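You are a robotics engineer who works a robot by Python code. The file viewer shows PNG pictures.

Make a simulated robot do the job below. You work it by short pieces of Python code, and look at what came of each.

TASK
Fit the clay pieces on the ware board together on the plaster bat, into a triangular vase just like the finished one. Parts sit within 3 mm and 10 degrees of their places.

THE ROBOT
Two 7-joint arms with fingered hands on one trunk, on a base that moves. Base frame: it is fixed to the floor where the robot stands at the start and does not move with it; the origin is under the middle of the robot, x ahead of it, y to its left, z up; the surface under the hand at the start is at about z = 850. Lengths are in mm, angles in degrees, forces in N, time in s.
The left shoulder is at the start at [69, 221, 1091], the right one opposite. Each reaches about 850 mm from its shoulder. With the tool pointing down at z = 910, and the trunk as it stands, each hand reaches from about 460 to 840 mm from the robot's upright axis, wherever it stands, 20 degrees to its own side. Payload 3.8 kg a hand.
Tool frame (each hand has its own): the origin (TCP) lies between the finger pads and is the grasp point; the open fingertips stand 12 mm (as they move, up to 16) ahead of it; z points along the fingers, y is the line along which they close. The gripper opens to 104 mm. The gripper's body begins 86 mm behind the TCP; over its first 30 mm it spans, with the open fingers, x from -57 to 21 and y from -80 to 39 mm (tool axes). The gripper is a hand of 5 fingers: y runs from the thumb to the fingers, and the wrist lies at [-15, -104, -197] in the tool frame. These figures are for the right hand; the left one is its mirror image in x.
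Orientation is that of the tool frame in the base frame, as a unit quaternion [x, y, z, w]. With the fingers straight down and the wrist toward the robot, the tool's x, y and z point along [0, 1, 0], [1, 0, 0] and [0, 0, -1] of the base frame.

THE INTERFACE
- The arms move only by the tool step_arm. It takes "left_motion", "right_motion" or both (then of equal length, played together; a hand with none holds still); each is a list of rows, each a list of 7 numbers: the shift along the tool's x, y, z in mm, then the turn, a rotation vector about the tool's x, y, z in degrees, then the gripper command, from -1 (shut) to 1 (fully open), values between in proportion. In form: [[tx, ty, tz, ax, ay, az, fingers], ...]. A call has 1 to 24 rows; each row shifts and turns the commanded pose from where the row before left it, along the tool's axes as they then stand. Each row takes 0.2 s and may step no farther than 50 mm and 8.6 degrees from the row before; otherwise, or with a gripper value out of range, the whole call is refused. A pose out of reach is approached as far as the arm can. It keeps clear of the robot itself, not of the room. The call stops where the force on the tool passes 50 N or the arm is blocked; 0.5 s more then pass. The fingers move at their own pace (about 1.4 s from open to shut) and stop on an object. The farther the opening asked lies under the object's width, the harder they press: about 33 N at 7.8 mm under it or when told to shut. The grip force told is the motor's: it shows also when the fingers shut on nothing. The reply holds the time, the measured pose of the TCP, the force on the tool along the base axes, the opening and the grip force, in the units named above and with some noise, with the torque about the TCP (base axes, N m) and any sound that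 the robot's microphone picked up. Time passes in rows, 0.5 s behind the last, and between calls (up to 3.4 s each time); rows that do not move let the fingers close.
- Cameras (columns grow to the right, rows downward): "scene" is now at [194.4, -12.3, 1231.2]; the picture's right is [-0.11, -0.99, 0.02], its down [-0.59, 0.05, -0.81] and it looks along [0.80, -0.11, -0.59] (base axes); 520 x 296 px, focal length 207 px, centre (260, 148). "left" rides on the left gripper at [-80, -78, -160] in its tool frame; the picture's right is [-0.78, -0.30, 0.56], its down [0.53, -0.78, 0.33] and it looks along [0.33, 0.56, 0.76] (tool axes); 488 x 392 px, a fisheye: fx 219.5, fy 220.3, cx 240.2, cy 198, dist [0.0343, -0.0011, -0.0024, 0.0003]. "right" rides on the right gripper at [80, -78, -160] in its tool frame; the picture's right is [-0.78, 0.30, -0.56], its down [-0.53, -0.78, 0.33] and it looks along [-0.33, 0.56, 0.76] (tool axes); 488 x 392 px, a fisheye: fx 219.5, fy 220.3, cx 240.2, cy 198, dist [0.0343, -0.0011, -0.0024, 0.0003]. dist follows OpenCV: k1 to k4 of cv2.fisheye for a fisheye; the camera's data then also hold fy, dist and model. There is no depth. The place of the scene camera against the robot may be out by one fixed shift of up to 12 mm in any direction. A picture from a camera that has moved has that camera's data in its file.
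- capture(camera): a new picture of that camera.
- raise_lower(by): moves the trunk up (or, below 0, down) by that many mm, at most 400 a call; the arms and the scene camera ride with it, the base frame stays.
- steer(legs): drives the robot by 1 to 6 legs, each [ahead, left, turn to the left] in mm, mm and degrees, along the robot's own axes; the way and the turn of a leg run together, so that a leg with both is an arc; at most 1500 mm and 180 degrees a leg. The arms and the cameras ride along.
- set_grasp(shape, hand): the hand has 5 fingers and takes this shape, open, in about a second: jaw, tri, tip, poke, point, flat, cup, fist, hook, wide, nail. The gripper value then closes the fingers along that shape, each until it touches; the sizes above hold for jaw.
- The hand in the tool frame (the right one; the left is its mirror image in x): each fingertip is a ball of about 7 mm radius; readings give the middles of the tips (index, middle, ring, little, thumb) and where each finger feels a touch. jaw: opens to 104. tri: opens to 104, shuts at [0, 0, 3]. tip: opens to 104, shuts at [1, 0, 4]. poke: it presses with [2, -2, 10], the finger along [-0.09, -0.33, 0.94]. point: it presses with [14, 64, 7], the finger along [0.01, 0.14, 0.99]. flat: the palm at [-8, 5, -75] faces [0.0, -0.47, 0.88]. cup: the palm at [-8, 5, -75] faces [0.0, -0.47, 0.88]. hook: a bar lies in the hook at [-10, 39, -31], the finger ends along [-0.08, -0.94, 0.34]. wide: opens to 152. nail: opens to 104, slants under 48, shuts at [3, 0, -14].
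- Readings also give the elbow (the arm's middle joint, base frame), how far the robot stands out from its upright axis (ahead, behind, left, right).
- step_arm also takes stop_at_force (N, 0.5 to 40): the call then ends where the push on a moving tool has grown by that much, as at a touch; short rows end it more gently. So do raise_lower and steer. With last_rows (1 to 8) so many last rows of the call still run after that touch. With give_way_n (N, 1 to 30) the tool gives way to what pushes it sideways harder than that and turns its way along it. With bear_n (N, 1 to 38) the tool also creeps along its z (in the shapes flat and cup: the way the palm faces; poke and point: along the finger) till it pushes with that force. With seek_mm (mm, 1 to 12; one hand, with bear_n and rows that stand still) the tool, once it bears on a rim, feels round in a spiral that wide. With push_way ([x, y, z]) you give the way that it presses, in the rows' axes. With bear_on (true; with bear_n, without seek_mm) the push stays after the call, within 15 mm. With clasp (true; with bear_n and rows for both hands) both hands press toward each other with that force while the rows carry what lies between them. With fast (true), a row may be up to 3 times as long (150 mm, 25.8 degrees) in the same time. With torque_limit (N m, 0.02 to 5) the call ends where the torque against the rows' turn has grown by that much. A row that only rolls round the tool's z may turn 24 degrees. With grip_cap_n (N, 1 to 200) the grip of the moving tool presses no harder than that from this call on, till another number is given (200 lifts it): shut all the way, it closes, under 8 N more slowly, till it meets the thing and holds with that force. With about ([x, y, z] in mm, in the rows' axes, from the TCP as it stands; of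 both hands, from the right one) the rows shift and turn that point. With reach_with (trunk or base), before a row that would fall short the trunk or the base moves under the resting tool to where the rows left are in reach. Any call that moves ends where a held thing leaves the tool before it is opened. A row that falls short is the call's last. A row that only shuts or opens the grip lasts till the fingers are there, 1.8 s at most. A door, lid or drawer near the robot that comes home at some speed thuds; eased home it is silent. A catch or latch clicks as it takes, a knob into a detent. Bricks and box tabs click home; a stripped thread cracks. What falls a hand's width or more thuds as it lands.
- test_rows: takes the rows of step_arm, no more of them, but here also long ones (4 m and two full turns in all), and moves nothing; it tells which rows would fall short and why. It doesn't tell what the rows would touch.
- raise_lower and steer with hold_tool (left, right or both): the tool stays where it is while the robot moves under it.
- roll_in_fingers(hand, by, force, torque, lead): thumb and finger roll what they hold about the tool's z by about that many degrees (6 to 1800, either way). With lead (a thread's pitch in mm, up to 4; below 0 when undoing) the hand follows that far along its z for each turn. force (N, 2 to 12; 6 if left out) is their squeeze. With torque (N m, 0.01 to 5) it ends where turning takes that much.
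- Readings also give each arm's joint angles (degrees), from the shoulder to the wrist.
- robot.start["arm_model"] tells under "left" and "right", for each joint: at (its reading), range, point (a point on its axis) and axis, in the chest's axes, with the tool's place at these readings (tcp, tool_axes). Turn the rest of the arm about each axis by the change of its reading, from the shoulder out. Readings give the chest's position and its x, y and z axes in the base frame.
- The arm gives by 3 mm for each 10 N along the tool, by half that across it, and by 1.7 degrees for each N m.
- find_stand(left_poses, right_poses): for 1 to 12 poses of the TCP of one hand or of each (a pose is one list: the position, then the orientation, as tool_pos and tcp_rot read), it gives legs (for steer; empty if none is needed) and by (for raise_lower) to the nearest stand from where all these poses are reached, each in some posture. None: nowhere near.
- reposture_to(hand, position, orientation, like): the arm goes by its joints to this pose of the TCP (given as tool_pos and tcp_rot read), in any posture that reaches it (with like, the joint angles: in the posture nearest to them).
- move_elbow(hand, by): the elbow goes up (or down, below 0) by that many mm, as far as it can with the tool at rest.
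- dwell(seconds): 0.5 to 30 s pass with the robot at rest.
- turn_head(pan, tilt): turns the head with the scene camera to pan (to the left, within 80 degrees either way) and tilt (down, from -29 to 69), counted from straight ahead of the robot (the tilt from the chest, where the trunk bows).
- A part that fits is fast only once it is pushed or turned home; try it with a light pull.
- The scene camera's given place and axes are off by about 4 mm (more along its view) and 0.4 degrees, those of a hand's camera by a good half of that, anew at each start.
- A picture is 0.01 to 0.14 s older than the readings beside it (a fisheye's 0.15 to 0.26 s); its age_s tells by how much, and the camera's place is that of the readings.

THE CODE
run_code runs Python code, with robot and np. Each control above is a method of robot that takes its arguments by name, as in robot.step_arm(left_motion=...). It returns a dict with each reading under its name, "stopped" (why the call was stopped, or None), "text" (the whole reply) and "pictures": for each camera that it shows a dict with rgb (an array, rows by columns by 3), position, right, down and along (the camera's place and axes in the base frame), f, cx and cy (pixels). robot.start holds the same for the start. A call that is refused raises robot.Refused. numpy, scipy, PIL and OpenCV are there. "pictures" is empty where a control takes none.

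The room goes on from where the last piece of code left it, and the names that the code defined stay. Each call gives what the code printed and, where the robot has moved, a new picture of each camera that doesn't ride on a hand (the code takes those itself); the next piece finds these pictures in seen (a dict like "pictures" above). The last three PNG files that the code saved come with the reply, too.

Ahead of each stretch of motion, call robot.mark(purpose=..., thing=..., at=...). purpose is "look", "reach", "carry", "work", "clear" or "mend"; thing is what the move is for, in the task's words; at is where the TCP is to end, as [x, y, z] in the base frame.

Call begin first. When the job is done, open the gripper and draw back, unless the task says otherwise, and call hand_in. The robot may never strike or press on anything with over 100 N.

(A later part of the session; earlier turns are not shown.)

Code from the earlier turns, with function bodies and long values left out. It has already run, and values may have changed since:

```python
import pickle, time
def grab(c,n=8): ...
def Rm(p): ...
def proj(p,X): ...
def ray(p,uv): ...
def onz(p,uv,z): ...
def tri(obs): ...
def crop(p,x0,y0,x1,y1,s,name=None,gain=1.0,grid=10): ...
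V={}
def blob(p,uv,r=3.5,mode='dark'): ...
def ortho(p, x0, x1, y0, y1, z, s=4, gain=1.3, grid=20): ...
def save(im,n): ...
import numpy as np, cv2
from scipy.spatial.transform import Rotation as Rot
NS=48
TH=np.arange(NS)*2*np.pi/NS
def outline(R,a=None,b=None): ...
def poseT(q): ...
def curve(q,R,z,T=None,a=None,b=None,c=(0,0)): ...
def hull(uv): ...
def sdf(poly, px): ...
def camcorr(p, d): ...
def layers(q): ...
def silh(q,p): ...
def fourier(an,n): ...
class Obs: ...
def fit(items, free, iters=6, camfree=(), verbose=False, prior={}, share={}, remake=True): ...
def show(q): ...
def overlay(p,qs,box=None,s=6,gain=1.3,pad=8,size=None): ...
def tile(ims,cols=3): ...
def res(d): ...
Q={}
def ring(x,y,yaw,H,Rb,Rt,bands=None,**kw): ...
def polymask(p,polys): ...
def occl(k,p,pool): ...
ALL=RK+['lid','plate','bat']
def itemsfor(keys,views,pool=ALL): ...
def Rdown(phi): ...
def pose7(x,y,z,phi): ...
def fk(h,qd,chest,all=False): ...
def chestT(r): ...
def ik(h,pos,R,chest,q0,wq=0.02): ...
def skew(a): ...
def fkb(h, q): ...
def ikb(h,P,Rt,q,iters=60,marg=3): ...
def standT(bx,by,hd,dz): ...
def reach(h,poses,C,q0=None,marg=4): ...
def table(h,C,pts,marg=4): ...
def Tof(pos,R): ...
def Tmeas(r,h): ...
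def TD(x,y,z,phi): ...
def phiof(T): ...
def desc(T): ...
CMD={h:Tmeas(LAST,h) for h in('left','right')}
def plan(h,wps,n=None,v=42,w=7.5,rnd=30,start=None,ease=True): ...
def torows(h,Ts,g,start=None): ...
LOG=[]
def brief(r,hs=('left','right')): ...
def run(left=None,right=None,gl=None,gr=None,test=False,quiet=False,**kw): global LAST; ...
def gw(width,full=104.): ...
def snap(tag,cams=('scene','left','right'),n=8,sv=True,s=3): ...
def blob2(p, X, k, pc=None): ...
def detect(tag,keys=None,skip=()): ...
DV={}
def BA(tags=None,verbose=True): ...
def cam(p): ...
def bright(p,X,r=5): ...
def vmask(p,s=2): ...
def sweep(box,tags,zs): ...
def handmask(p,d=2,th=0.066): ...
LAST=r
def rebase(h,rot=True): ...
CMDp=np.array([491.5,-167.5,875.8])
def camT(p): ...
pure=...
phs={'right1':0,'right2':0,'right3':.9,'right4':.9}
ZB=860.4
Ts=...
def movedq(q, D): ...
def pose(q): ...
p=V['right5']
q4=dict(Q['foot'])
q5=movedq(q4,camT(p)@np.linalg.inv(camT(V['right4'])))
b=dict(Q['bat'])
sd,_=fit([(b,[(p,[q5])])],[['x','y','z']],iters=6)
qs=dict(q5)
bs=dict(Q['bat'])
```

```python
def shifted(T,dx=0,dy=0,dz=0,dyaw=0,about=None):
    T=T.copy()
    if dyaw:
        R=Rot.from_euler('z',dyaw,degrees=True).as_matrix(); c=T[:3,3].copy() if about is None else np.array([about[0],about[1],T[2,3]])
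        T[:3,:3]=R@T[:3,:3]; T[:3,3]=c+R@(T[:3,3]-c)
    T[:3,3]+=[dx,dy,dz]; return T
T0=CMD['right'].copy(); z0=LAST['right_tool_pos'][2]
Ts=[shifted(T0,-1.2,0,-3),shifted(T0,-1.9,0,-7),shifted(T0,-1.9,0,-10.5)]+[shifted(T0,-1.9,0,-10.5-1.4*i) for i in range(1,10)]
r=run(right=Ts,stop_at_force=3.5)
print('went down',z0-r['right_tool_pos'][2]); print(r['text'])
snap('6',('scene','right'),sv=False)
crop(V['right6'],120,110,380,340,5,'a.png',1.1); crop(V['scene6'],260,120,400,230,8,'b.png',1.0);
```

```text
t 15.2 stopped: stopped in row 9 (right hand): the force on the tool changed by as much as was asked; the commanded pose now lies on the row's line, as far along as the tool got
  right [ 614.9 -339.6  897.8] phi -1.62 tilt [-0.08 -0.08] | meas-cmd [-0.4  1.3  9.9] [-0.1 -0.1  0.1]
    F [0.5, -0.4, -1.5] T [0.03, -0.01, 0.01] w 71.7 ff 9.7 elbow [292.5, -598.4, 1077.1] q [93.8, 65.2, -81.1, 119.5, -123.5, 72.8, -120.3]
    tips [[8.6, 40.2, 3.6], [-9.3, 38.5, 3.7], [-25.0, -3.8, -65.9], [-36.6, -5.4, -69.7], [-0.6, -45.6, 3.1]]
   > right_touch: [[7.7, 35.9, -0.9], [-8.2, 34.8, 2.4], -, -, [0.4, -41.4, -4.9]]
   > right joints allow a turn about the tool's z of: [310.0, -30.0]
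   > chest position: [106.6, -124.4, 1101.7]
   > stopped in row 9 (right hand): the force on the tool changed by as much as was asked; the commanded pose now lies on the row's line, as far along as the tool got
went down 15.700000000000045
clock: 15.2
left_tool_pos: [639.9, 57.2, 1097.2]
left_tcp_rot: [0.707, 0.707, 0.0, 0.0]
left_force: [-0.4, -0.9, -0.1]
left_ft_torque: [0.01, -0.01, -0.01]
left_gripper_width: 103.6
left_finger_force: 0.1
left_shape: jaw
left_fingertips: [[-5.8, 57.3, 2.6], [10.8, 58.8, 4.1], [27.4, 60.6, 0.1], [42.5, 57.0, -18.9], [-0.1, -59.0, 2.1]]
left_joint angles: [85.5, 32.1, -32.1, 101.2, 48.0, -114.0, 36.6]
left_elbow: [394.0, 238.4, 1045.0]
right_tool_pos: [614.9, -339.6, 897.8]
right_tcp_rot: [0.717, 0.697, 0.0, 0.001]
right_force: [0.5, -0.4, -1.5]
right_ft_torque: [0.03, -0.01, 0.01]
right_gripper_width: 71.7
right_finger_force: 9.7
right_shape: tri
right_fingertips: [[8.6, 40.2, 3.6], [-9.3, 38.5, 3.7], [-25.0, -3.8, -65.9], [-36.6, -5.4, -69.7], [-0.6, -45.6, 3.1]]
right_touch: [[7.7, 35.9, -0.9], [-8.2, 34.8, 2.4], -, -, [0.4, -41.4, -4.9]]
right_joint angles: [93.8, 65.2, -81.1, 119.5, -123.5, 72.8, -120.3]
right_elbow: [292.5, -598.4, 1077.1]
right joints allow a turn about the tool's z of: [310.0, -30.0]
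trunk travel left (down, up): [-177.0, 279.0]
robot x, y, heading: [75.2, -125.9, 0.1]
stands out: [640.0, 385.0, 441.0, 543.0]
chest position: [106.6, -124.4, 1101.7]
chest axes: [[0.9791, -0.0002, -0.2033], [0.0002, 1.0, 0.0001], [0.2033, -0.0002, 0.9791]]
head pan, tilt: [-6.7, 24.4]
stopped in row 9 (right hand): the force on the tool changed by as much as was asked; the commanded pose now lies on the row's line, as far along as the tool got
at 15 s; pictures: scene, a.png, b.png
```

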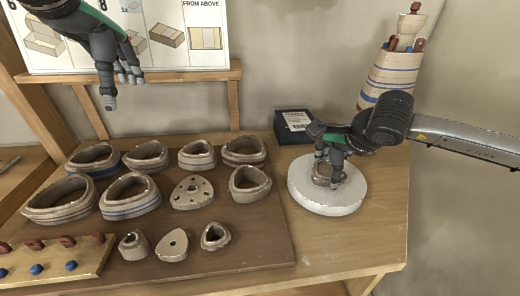

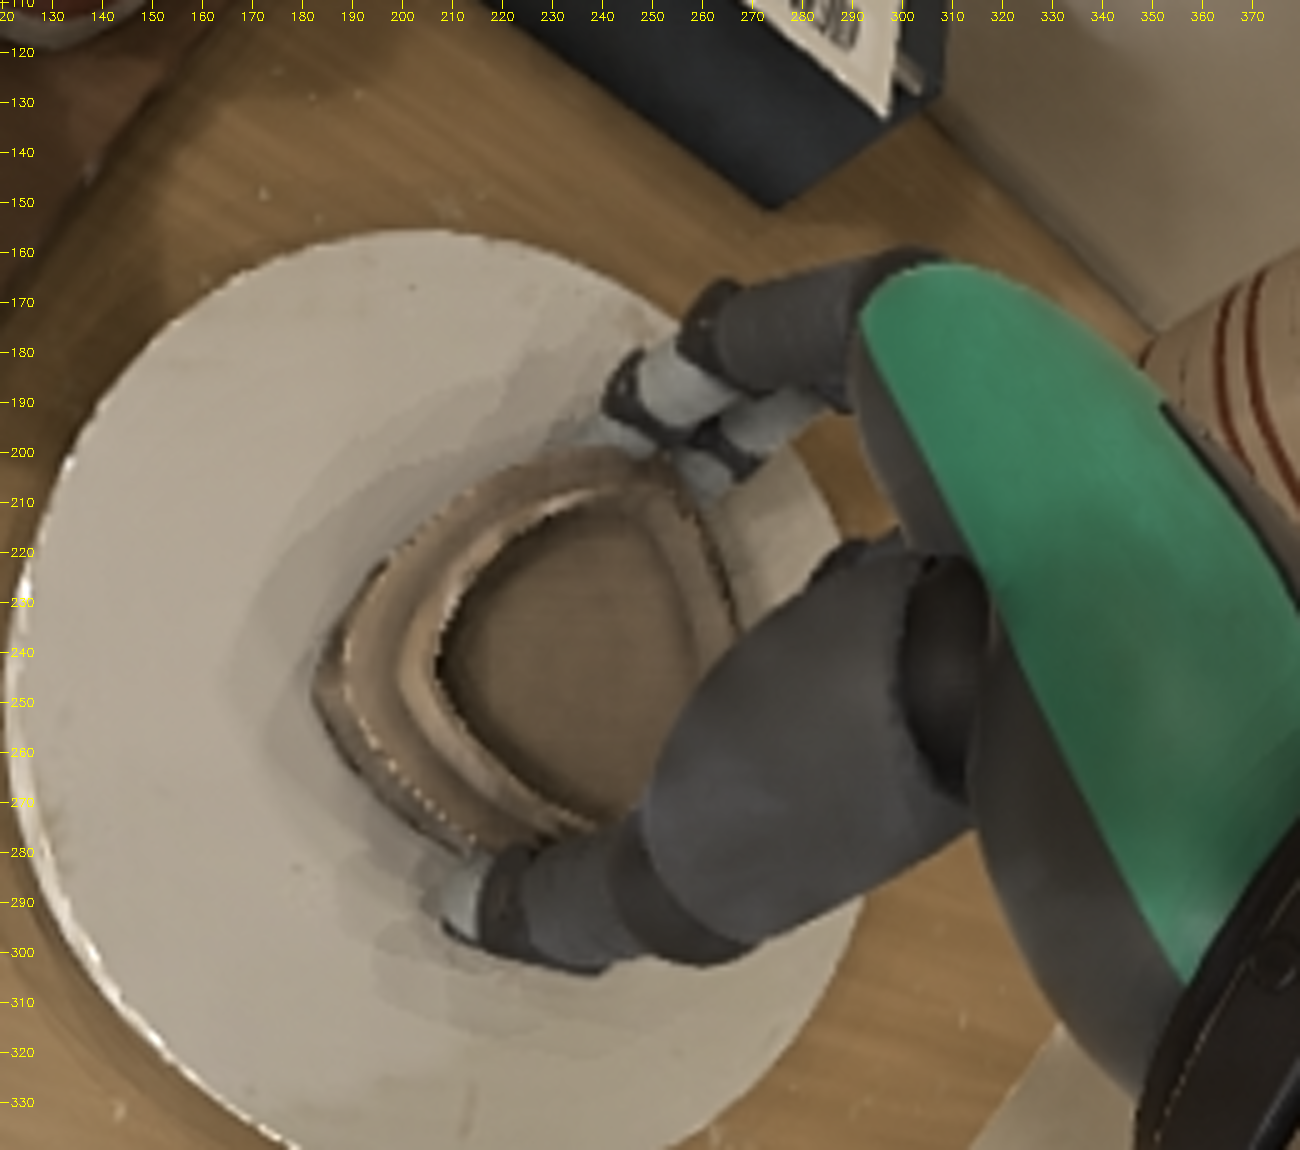

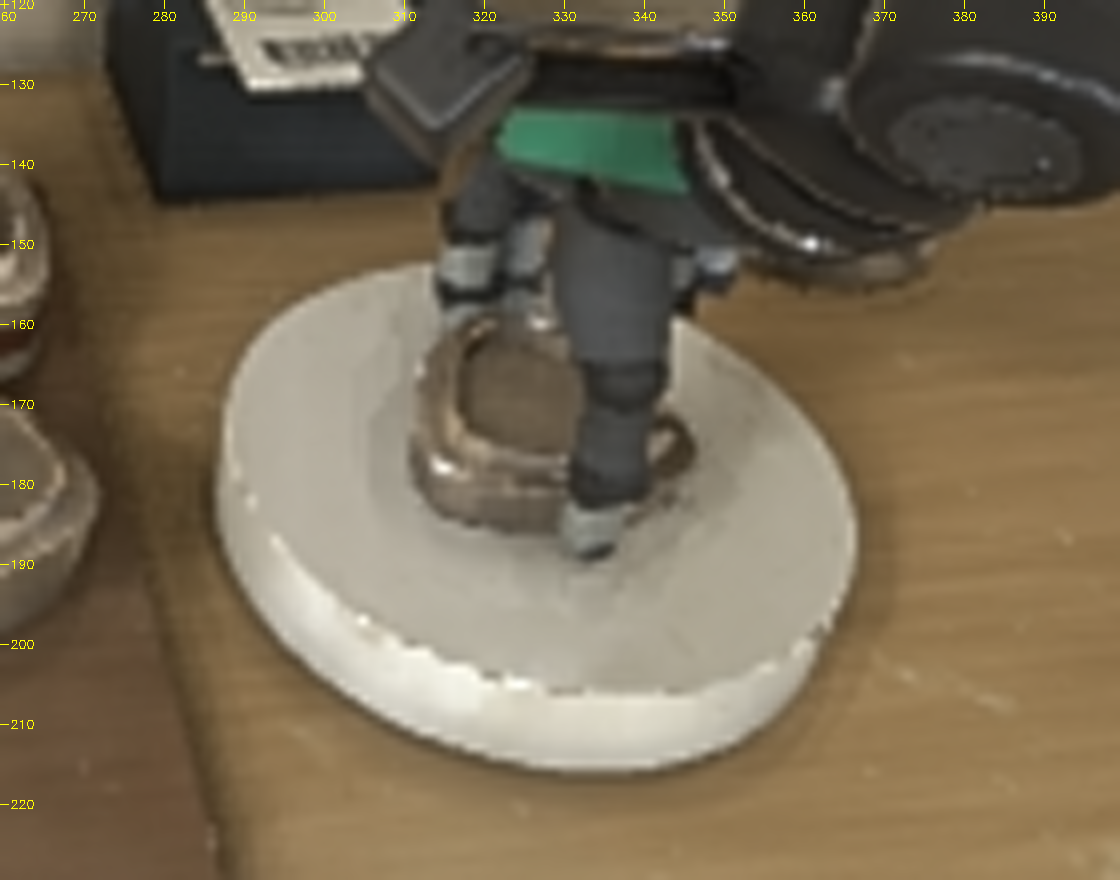

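```python
CMD['right']=shifted(T0,-1.9,0,-15.7)
p=V['right6']; p['mask']=V['right5']['mask']|handmask(p)
V['scene6']['mask']=polymask(V['scene6'],[[(312,140),(312,161),(328,161),(330,180),(328,191),(339,191),(345,160),(385,156),(400,100),(312,100)]])
detect('scene6'); BA(verbose=False)
q6=movedq(q5,camT(p)@np.linalg.inv(camT(V['right5']))); print('pred',pose(q6))
q6['prior']={'z':(q6['z'],1),'rx':(q6['rx'],2),'ry':(q6['ry'],2)}
sd,_=fit([(q6,[(p,)])],[['x','y','yaw','z','rx','ry']],iters=9); print('fit',pose(q6),sd)
b6=dict(b); sd,_=fit([(b6,[(p,[q6])])],[['x','y','z']],iters=6); print('bat',show(b6))
a=crop(V['right5'],170,190,275,295,7,gain=1.3); c=crop(V['right6'],170,190,275,295,7,gain=1.3)
save(tile([a,c]),'a.png')
save(tile([crop(V['scene1'],303,155,353,195,14,gain=1.1),crop(V['scene6'],303,155,353,195,14,gain=1.1),crop(V['right0'],208,192,258,237,14,gain=1.1),crop(V['scene2'],235,215,290,260,13,gain=1.1)],2),'b.png')
```

```text
pred {'x': 610.63, 'y': -339.79, 'z': 882.09, 'yaw': -2.35, 'rx': -0.39, 'ry': 0.26}
fit {'x': 611.14, 'y': -340.33, 'z': 881.39, 'yaw': -3.47, 'rx': 0.27, 'ry': -0.2} {(0, 'x'): 0.54, (0, 'y'): 0.4, (0, 'yaw'): 0.62, (0, 'z'): 0.74, (0, 'rx'): 0.56, (0, 'ry'): 0.64}
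bat {'x': 610.3, 'y': -338.9, 'z': 855.7, 'yaw': -2.2, 'H': 29.6, 'Rt': 92.0, 'Ri': 39.0, 'tp': 1.0, 'd': 4.0}
at 15 s; pictures: a.png, b.png
```

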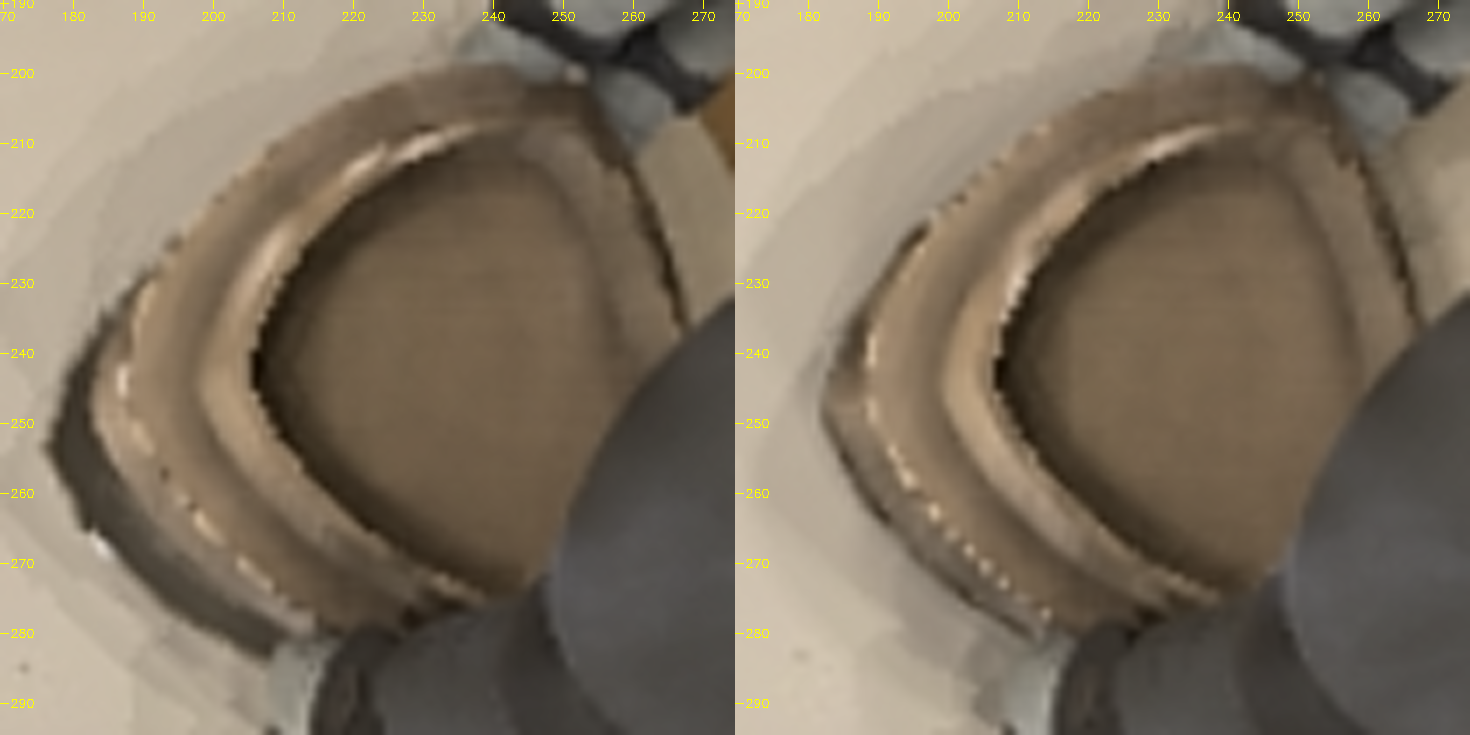

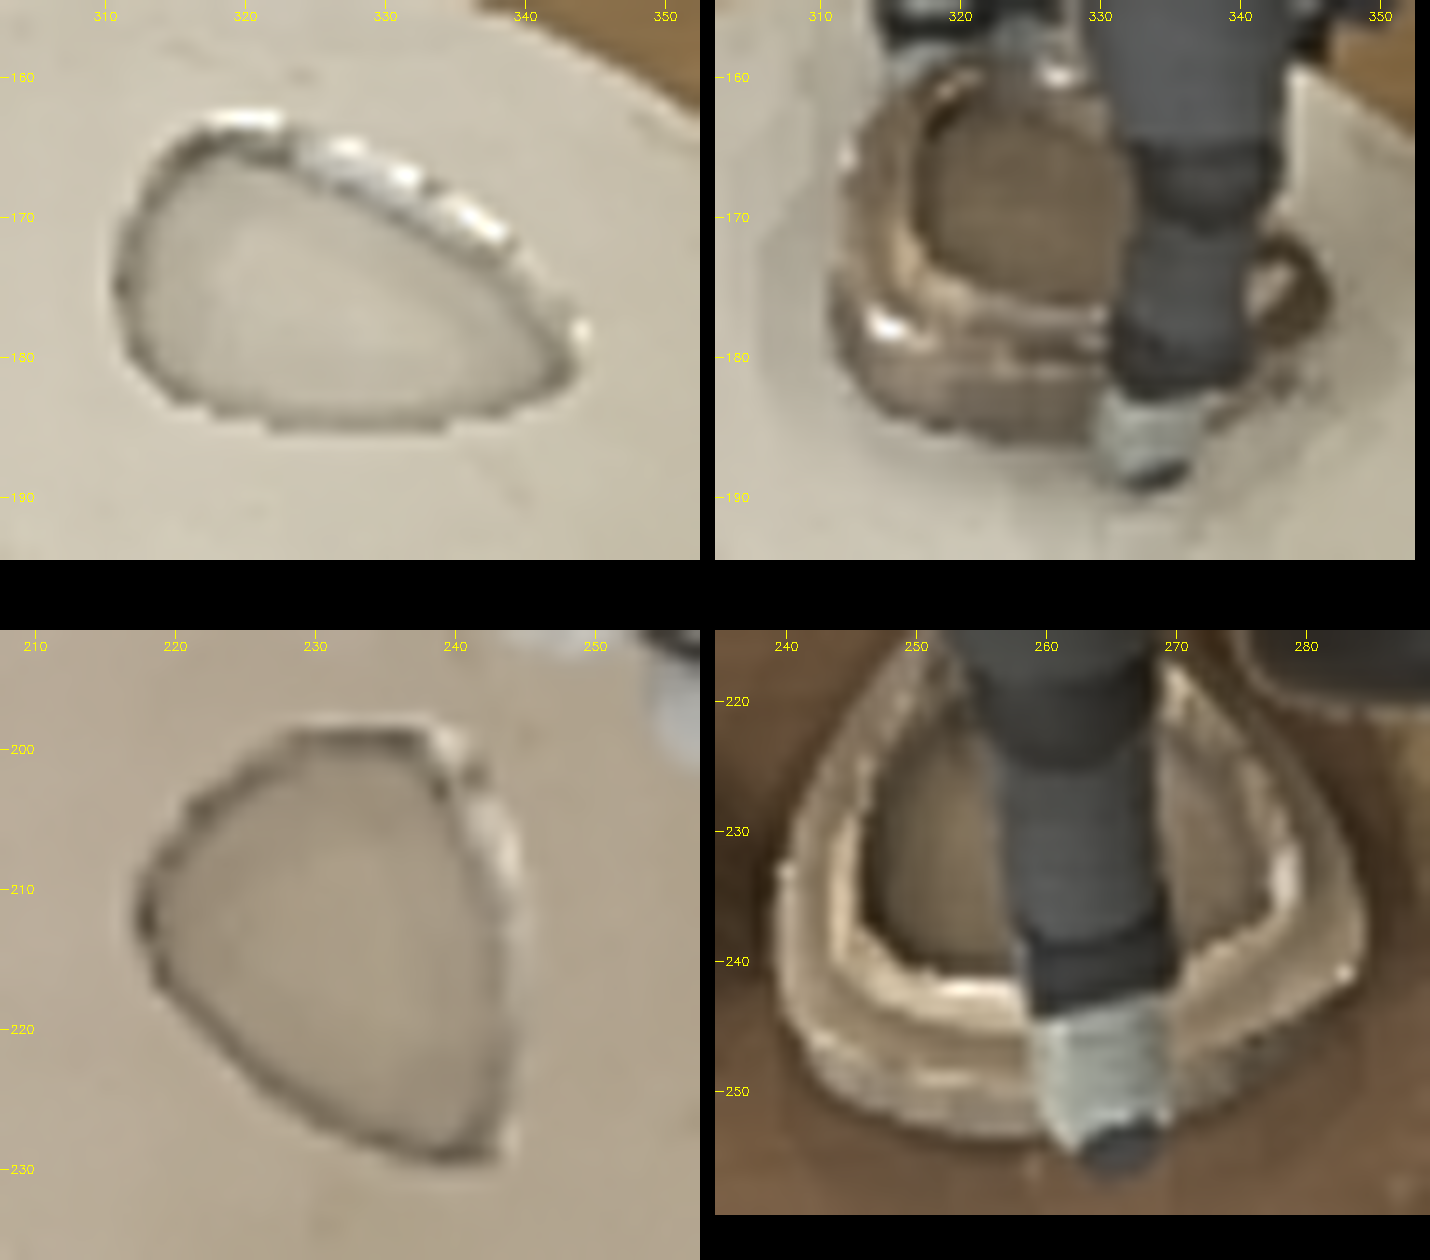

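```python
robot.mark(purpose='work',thing='foot piece pressed into the bat',at=[615,-340,895])
z0=LAST['right_tool_pos'][2]
r=run(right=[CMD['right']]*5,bear_n=3)
print('went down',z0-r['right_tool_pos'][2])
snap('7',('scene','right'),sv=False)
p=V['right7']; p['mask']=V['right5']['mask']|handmask(p)
q7=movedq(q6,camT(p)@np.linalg.inv(camT(V['right6']))); print('pred',pose(q7))
q7['prior']={'z':(q7['z'],1),'rx':(q7['rx'],2),'ry':(q7['ry'],2)}
sd,_=fit([(q7,[(p,)])],[['x','y','yaw','z','rx','ry']],iters=9); print('fit',pose(q7),sd)
b7=dict(b); sd,_=fit([(b7,[(p,[q7])])],[['x','y','z']],iters=9); print('bat',show(b7))
save(tile([crop(V['right6'],170,190,275,295,7,gain=1.3),crop(V['right7'],170,190,275,295,7,gain=1.3),crop(V['scene6'],303,155,353,195,14,gain=1.1),crop(V['scene7'],303,155,353,195,14,gain=1.1)],2),'a.png')
```

```text
t 16.4 stopped: None
  right [ 615.4 -339.9  894.8] phi -1.62 tilt [-0.   -0.32] | meas-cmd [ 0.1  1.  -0.5] [-0.  -0.3  0.1]
    F [1.4, -0.7, 1.9] T [0.02, -0.12, 0.05] w 71.8 ff 9.1 elbow [290.9, -597.7, 1078.3] q [93.6, 65.4, -81.2, 119.7, -123.9, 72.4, -120.1]
    tips [[8.6, 40.2, 3.6], [-9.3, 38.5, 3.7], [-25.0, -3.8, -65.9], [-36.6, -5.4, -69.7], [-0.6, -45.6, 3.1]]
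   > right_touch: [[7.4, 36.3, -0.6], [-9.1, 36.2, 6.4], -, -, [-0.4, -40.5, -7.4]]
   > right joints allow a turn about the tool's z of: [310.0, -30.0]
   > chest position: [106.5, -124.4, 1101.7]
went down 3.0
pred {'x': 612.1, 'y': -341.39, 'z': 879.54, 'yaw': -3.52, 'rx': 0.3, 'ry': -0.43}
fit {'x': 612.44, 'y': -341.28, 'z': 879.32, 'yaw': -3.47, 'rx': 1.21, 'ry': -0.88} {(0, 'x'): 0.5, (0, 'y'): 0.38, (0, 'yaw'): 0.59, (0, 'z'): 0.68, (0, 'rx'): 0.54, (0, 'ry'): 0.61}
bat {'x': 611.2, 'y': -339.4, 'z': 854.8, 'yaw': -2.2, 'H': 29.6, 'Rt': 92.0, 'Ri': 39.0, 'tp': 1.0, 'd': 4.0}
at 16 s; pictures: scene, a.png
```

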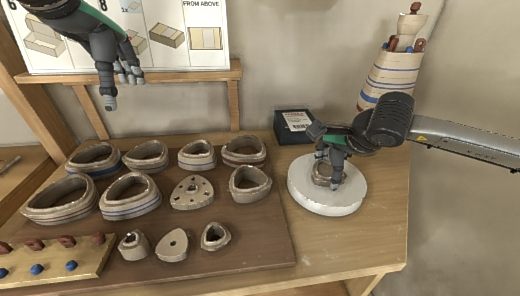

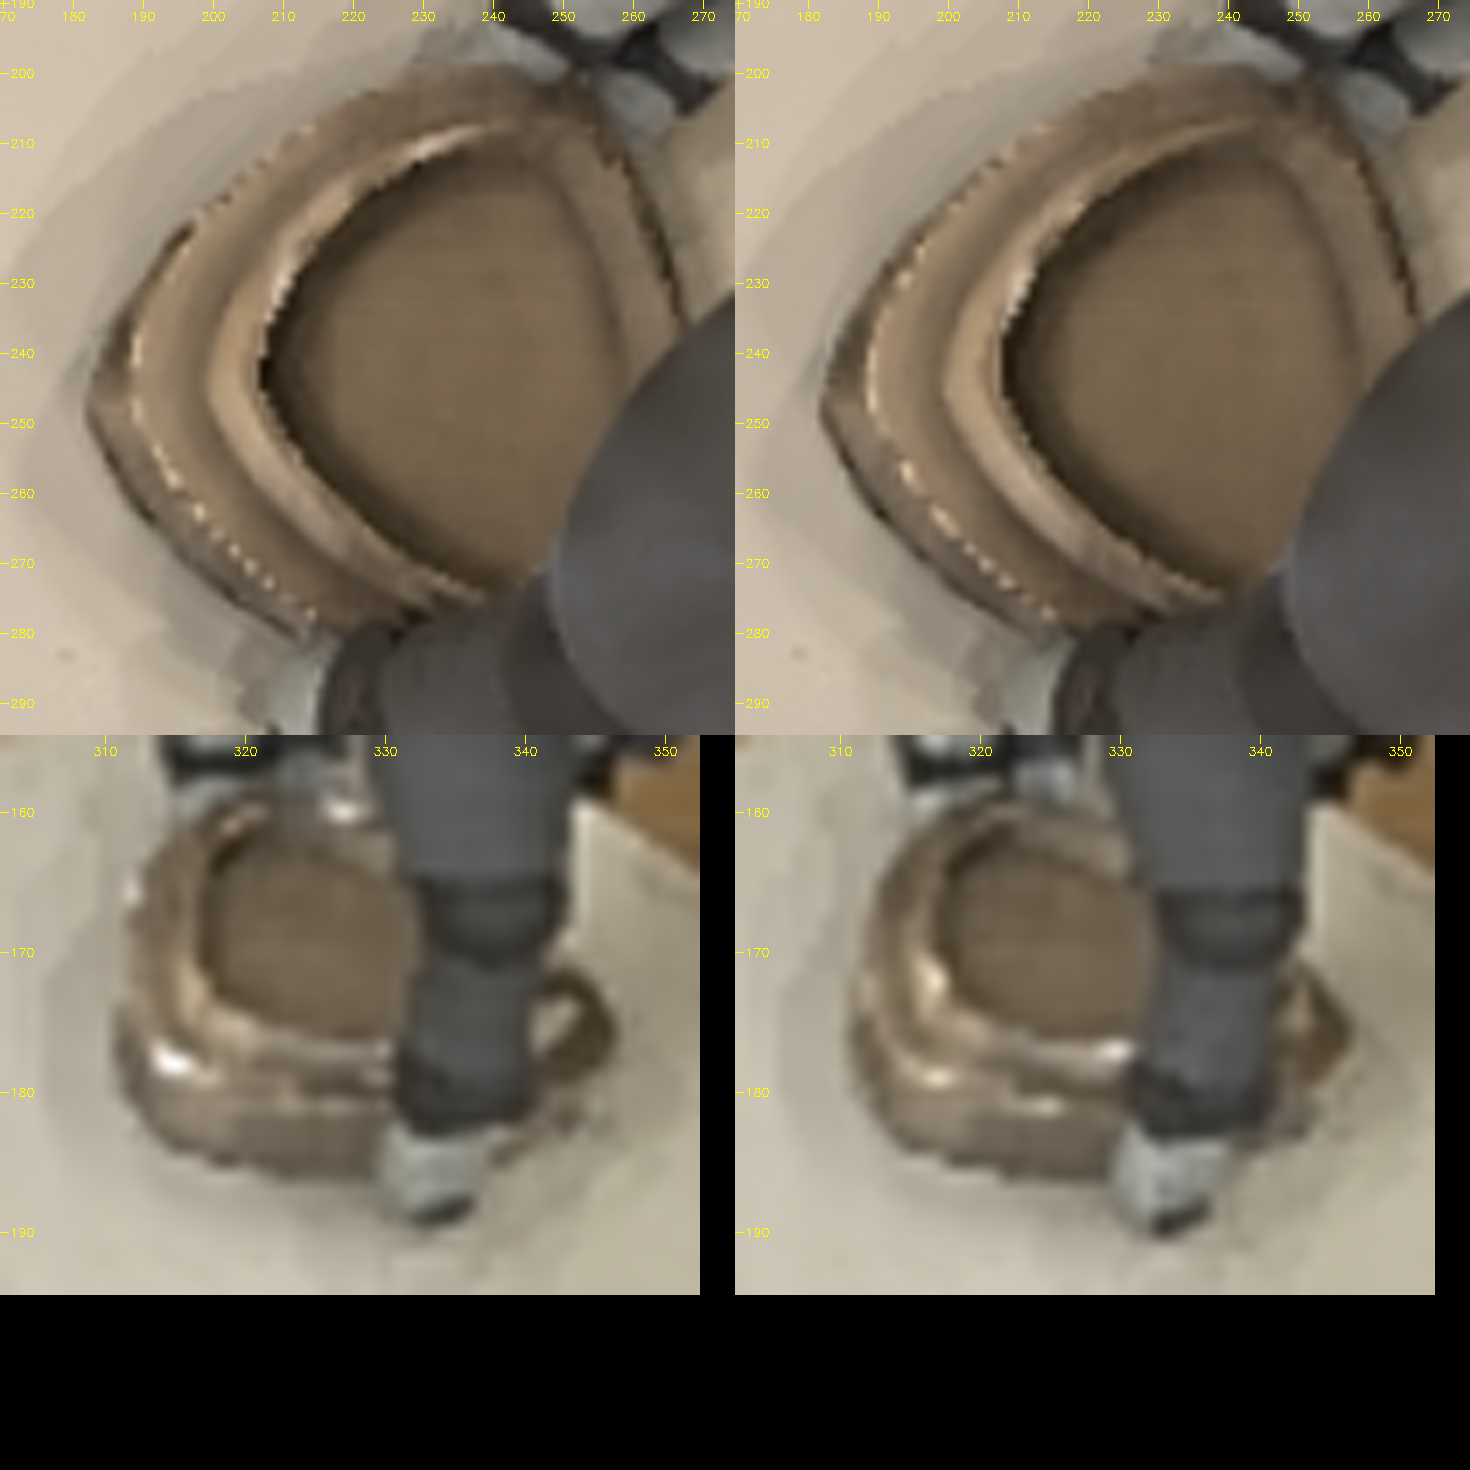

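```python
CMD['right'][:3,3]=[615.6,-341.2,893.6]
robot.mark(purpose='clear',thing='foot piece',at=[610,-300,960])
T0=CMD['right'].copy()
Ts=[T0,T0,shifted(T0,0,0,3)]+plan('right',[shifted(T0,0,0,35),TD(612,-305,962,-12)],start=shifted(T0,0,0,3),n=6,rnd=15)
r=run(right=Ts,gr=[gw(90),gw(96)]+[gw(100)]*7)
snap('8',('scene','right','left'),sv=False)
crop(V['right8'],100,110,360,340,5,'a.png',1.1); crop(V['scene8'],260,120,400,230,8,'b.png',1.0);
```

```text
t 20.1 stopped: None
  right [ 611.4 -303.5  961.9] phi -12.18 tilt [-0.31  0.2 ] | meas-cmd [-0.6  1.5 -0.1] [-0.3  0.2 -0.2]
    F [0.9, 0.2, -0.1] T [-0.06, 0.02, 0.01] w 99.6 ff 0.1 elbow [335.9, -567.8, 1098.1] q [100.7, 55.3, -77.3, 118.1, -120.5, 90.1, -108.3]
    tips [[8.6, 56.6, 2.3], [-9.2, 57.3, 4.6], [-24.8, -7.0, -55.7], [-37.1, -8.0, -61.6], [0.5, -58.1, 2.8]]
   > right joints allow a turn about the tool's z of: [300.0, -50.0]
   > chest position: [106.5, -124.3, 1101.7]
at 20 s; pictures: scene, a.png, b.png
```

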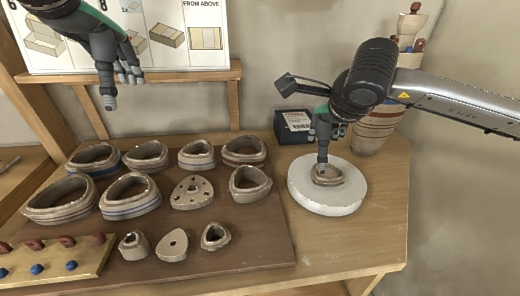

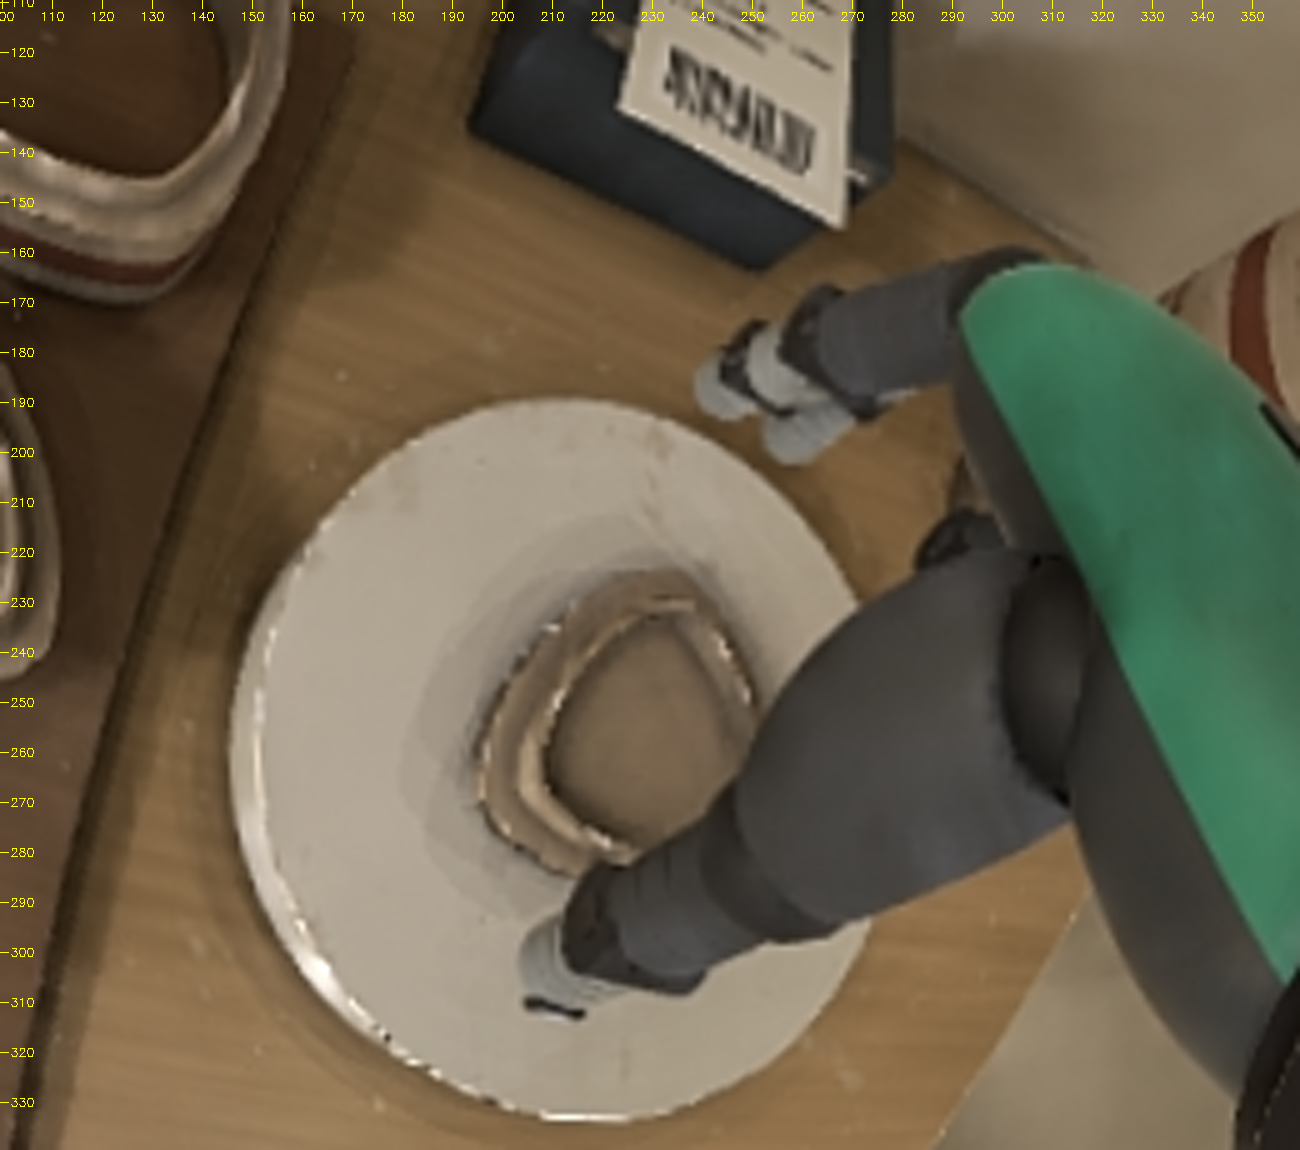

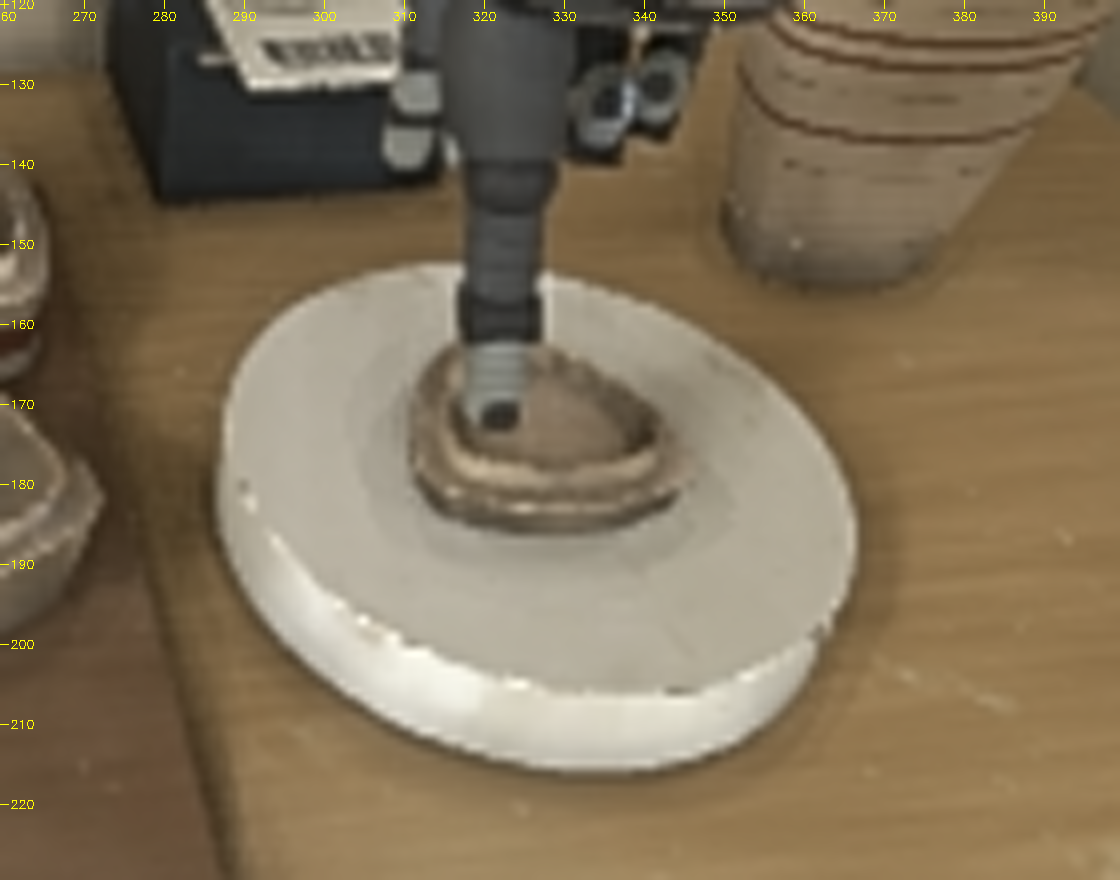

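```python
PLZ={'table':850.,'board':860.4,'bat':883.}
REG=(395,890,-640,340)  # x0,x1,y0,y1
PS=1.0
GX=np.arange(REG[0],REG[1],1/PS); GY=np.arange(REG[2],REG[3],1/PS); GXX,GYY=np.meshgrid(GX,GY,indexing='ij')
inboard=(GXX>433)&(GXX<790)&(GYY>-212)&(GYY<290)
rb_=np.hypot(GXX-611.5,GYY+340)
PM={'board':(GXX>436)&(GXX<784)&(GYY>-208)&(GYY<282),'table':(GXX>402)&(GXX<875)&(GYY>-600)&(GYY<325)&~((GXX>422)&(GXX<820)&(GYY>-232)&(GYY<305))&((GYY>-430)|(GXX>430+(-430-GYY)*1.25)),'bat':(rb_<88)&(rb_>48)}
def boxpts(x0,x1,y0,y1,z0,z1): return np.array([[x,y,z] for x in(x0,x1) for y in(y0,y1) for z in(z0,z1)],float)
def cylpts(x,y,r,z0,z1): return np.vstack([np.c_[x+r*np.cos(TH),y+r*np.sin(TH),np.full(NS,z)] for z in(z0,z1)])
def dense(P):
    P=np.asarray(P); return np.vstack([P]+[P[i]*(1-t)+P[j]*t for i in range(len(P)) for j in range(i) for t in(.25,.5,.75)]) if len(P)<=8 else P
STATIC=[boxpts(745,880,-365,-245,850,915),cylpts(764,-543,62,850,1230),boxpts(440,518,98,288,860,900)]
def qpts(q): return np.vstack([l[0][0] for l in layers(q)])
def occmask(p,Ps,d=2):
    pc=cam(p); m=np.zeros(p['rgb'].shape[:2],np.uint8)
    for P_ in Ps:
        P_=dense(P_); ok=(P_-pc['position'])@pc['along']>15
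        if ok.sum()<3: continue
        cv2.fillConvexPoly(m,np.clip(hull(proj(pc,P_[ok])),-3000,3000).astype(np.int32),1)
    return cv2.dilate(m,np.ones((2*d+1,2*d+1)))>0
def armpts(r,h,skip=False):
    T=Tmeas(r,h); sg=1 if h=='right' else -1; out=[]
    _,pts=fk(h,r[h+'_joint angles'],chestT(r),True)
    sph=np.array([[np.cos(a)*np.cos(b),np.sin(a)*np.cos(b),np.sin(b)] for a in np.arange(8)*np.pi/4 for b in(-1.2,-.5,0,.5,1.2)])
    W=lambda P_: (np.asarray(P_,float)*[sg,1,1])@T[:3,:3].T+T[:3,3]
    if not skip:
        out.append(W(boxpts(-58,26,-75,78,-120,13))); out.append(np.vstack([W([[-15,-104,-197]])+48*sph,W([[-15,-60,-140]])+52*sph]))
        out.append(np.vstack([W([[85,-84,-170]])+32*sph,W([[-15,-70,-150]])+25*sph]))
        for a,b_ in[(0,.25),(.25,.5),(.5,.75),(.75,1)]:
            out.append(np.vstack([pts[5]*(1-a)+pts[3]*a+(36+25*a)*sph,pts[5]*(1-b_)+pts[3]*b_+(36+25*b_)*sph]))
    return out
def viewinfo(p,r,pieces):
    # r: readings, pieces: list of q's standing at that time
    p['r']={k:v for k,v in r.items() if k!='pictures'}; p['pieces']=[dict(q) for q in pieces]
    arms=sum([armpts(r,h,skip=(h==p['name'])) for h in('left','right')],[])
    p['armmask']=occmask(p,arms)
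    H,W=p['rgb'].shape[:2]; Xa,Ya=np.meshgrid(np.arange(W),np.arange(H))
    bad=(Xa<2)|(Ya<2)|(Xa>W-3)|(Ya>H-3)
    if p['name']!='scene':
        bad|=np.hypot(Xa-p['cx'],Ya-p['cy'])>246
        if p.get('mask') is None: p['mask']=handmask(p)
        body=np.array([(288,160),(310,158),(360,185),(405,240),(440,235),(488,250),(488,392),(345,392),(343,325),(310,275),(288,215)])
        if p['name']=='left': body[:,0]=488-body[:,0]-2; body[:,1]-=4
        p['mask']=p['mask']|polymask(p,[body])
    p['bad']=bad
def orthobp(p,pl):
    pc=cam(p); z=PLZ[pl]; Pp=np.stack([GXX,GYY,np.full_like(GXX,z)],-1); m0=PM[pl]; uv=np.full(GXX.shape+(2,),-10,np.float32); uv[m0]=proj(pc,Pp[m0])
    front=(Pp-pc['position'])@pc['along']>20
    occ=occmask(p,[qpts(q) for q in p['pieces']]+STATIC+([cylpts(611.5,-340,93,850,884)] if pl!='bat' else []))|p['armmask']|p['bad']
    if p.get('mask') is not None: occ=occ|(cv2.dilate(p['mask'].astype(np.uint8),np.ones((5,5)))>0)
    ok=(cv2.remap((~occ).astype(np.float32),uv[...,0],uv[...,1],cv2.INTER_LINEAR,borderValue=0)>0.99)&m0&front
    g=np.log(p['rgb'][...,1]+p['rgb'][...,2]+10).astype(np.float32); G=cv2.remap(g,uv[...,0],uv[...,1],cv2.INTER_CUBIC)
    w=ok.astype(np.float32); nb=lambda s: cv2.GaussianBlur(G*w,(0,0),s)/(cv2.GaussianBlur(w,(0,0),s)+1e-4)
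    B=(nb(1.2)-nb(3.2))*w
    d=np.linalg.norm(Pp-pc['position'],axis=-1); res=d/p['f']/np.sqrt(np.clip((pc['position'][2]-z)/d,0.05,1))
    return B,ok,res
HP=11; TPL={}; PO={}
def patchmatch(tag,add=True,srch=5):
    p=V[tag]; pc=cam(p); PO[tag]={}
    for pl in PLZ:
        B,ok,res=orthobp(p,pl); okE=cv2.erode(ok.astype(np.uint8),np.ones((2*HP+1,2*HP+1)))>0
        for k,t in TPL.items():
            if k[0]!=pl or t['tag']==tag: continue
            i,j=int(round(t['X'][0]-REG[0])),int(round(t['X'][1]-REG[2]))
            if not okE[i,j] or res[i,j]>3.6 or min(i,j)<HP+srch: continue
            W=B[i-HP-srch:i+HP+srch+1,j-HP-srch:j+HP+srch+1]
            if W.shape!=(2*(HP+srch)+1,)*2: continue
            Tm=t['T']; ex=0.6*np.sqrt(max(res[i,j]**2-t['res']**2,0))
            if ex>0.3: Tm=cv2.GaussianBlur(Tm,(0,0),ex)
            C=cv2.matchTemplate(W,Tm,cv2.TM_CCOEFF_NORMED); a,b_=np.unravel_index(C.argmax(),C.shape)
            if C[a,b_]<0.72 or min(a,b_)<1 or max(a,b_)>2*srch-1: continue
            n=C[a-1:a+2,b_-1:b_+2].astype(float); g=np.array([n[2,1]-n[0,1],n[1,2]-n[1,0]])/2; xy=(n[2,2]+n[0,0]-n[0,2]-n[2,0])/4
            Hh=-np.array([[n[2,1]+n[0,1]-2*n[1,1],xy],[xy,n[1,2]+n[1,0]-2*n[1,1]]]); ev,U=np.linalg.eigh(Hh)
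            if ev[0]<0.004: continue
            d=np.linalg.solve(Hh,g)
            if np.abs(d).max()>1.2: continue
            X=np.array([GX[i]+a-srch+d[0],GY[j]+b_-srch+d[1],PLZ[pl]])
            sg=np.sqrt((1.02-C[a,b_])/ev*0.03*max(res[i,j],1.5)+0.01)
            PO[tag][k]=(proj(pc,X),(U/sg).T)
        if add:
            gx,gy=np.gradient(B); bx=lambda a: cv2.GaussianBlur(a,(0,0),3.5); A_,B_,C_=bx(gx*gx),bx(gx*gy),bx(gy*gy)
            e=((A_+C_)/2-np.sqrt(((A_-C_)/2)**2+B_**2))*okE*(res<2.4)
            mx=(e==cv2.dilate(e,np.ones((15,15))))&(e>1.0e-6); I,J=np.nonzero(mx); o=np.argsort(-e[I,J])[:70]
            for i,j in zip(I[o],J[o]):
                near=[t for k,t in TPL.items() if k[0]==pl and np.hypot(t['X'][0]-GX[i],t['X'][1]-GY[j])<12]
                if near and min(t['res'] for t in near)<res[i,j]*1.35: continue
                k=(pl,tag,i,j); X=np.array([GX[i],GY[j],PLZ[pl]]); TPL[k]=dict(T=B[i-HP:i+HP+1,j-HP:j+HP+1].copy(),X=X,res=res[i,j],tag=tag,uv=proj(pc,X))
    for k,t in TPL.items():
        if t['tag']==tag: PO[tag][k]=(t['uv'],np.eye(2)/0.15)
    return len(PO[tag])
# record what stood where in the views so far
RD={'0':robot.start}
for tg,i in zip('2345678',range(7)): RD[tg]=LOG[i][2]
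r1_=dict(robot.start)
for k in ['left_tool_pos','right_tool_pos','chest position']: r1_[k]=list(np.array(r1_[k])+[78,-126.4,0])
RD['1']=r1_
footbat=dict(Q['foot'],x=611.5,y=-340,z=877,yaw=-2.2)
others=[Q[k] for k in ALL if k not in('bat','foot')]
for t,p in V.items():
    g=t[-1]; viewinfo(p,RD[g],others+[Q['foot'] if g<'5' else q5 if g=='5' else q6 if g<'8' else footbat])
detect('scene7');detect('scene8');detect('left8');BA(verbose=False)
t0=time.time()
order=['right3','right5','right8','right2','right4','right6','right7','right1','right0','left0','left1','left3','left5','left8','scene0','scene1','scene2','scene5','scene6','scene7','scene8']
for t in order: patchmatch(t)
print({t:patchmatch(t,add=False) for t in order},len(TPL),time.time()-t0)
B=[orthobp(V[t],'table')[0]+orthobp(V[t],'bat')[0]+orthobp(V[t],'board')[0] for t in['right8','scene1','right3']]
save(tile([np.repeat(np.clip(128+b[::-1,::-1]*3000,0,255).astype(np.uint8)[...,None],3,2) for b in B],1),'a.png')
```

```text
{'right3': 54, 'right5': 49, 'right8': 69, 'right2': 41, 'right4': 33, 'right6': 28, 'right7': 29, 'right1': 72, 'right0': 35, 'left0': 27, 'left1': 31, 'left3': 33, 'left5': 42, 'left8': 40, 'scene0': 17, 'scene1': 30, 'scene2': 9, 'scene5': 45, 'scene6': 49, 'scene7': 48, 'scene8': 49} 185 18.08559823036194
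at 20 s; pictures: a.png
```

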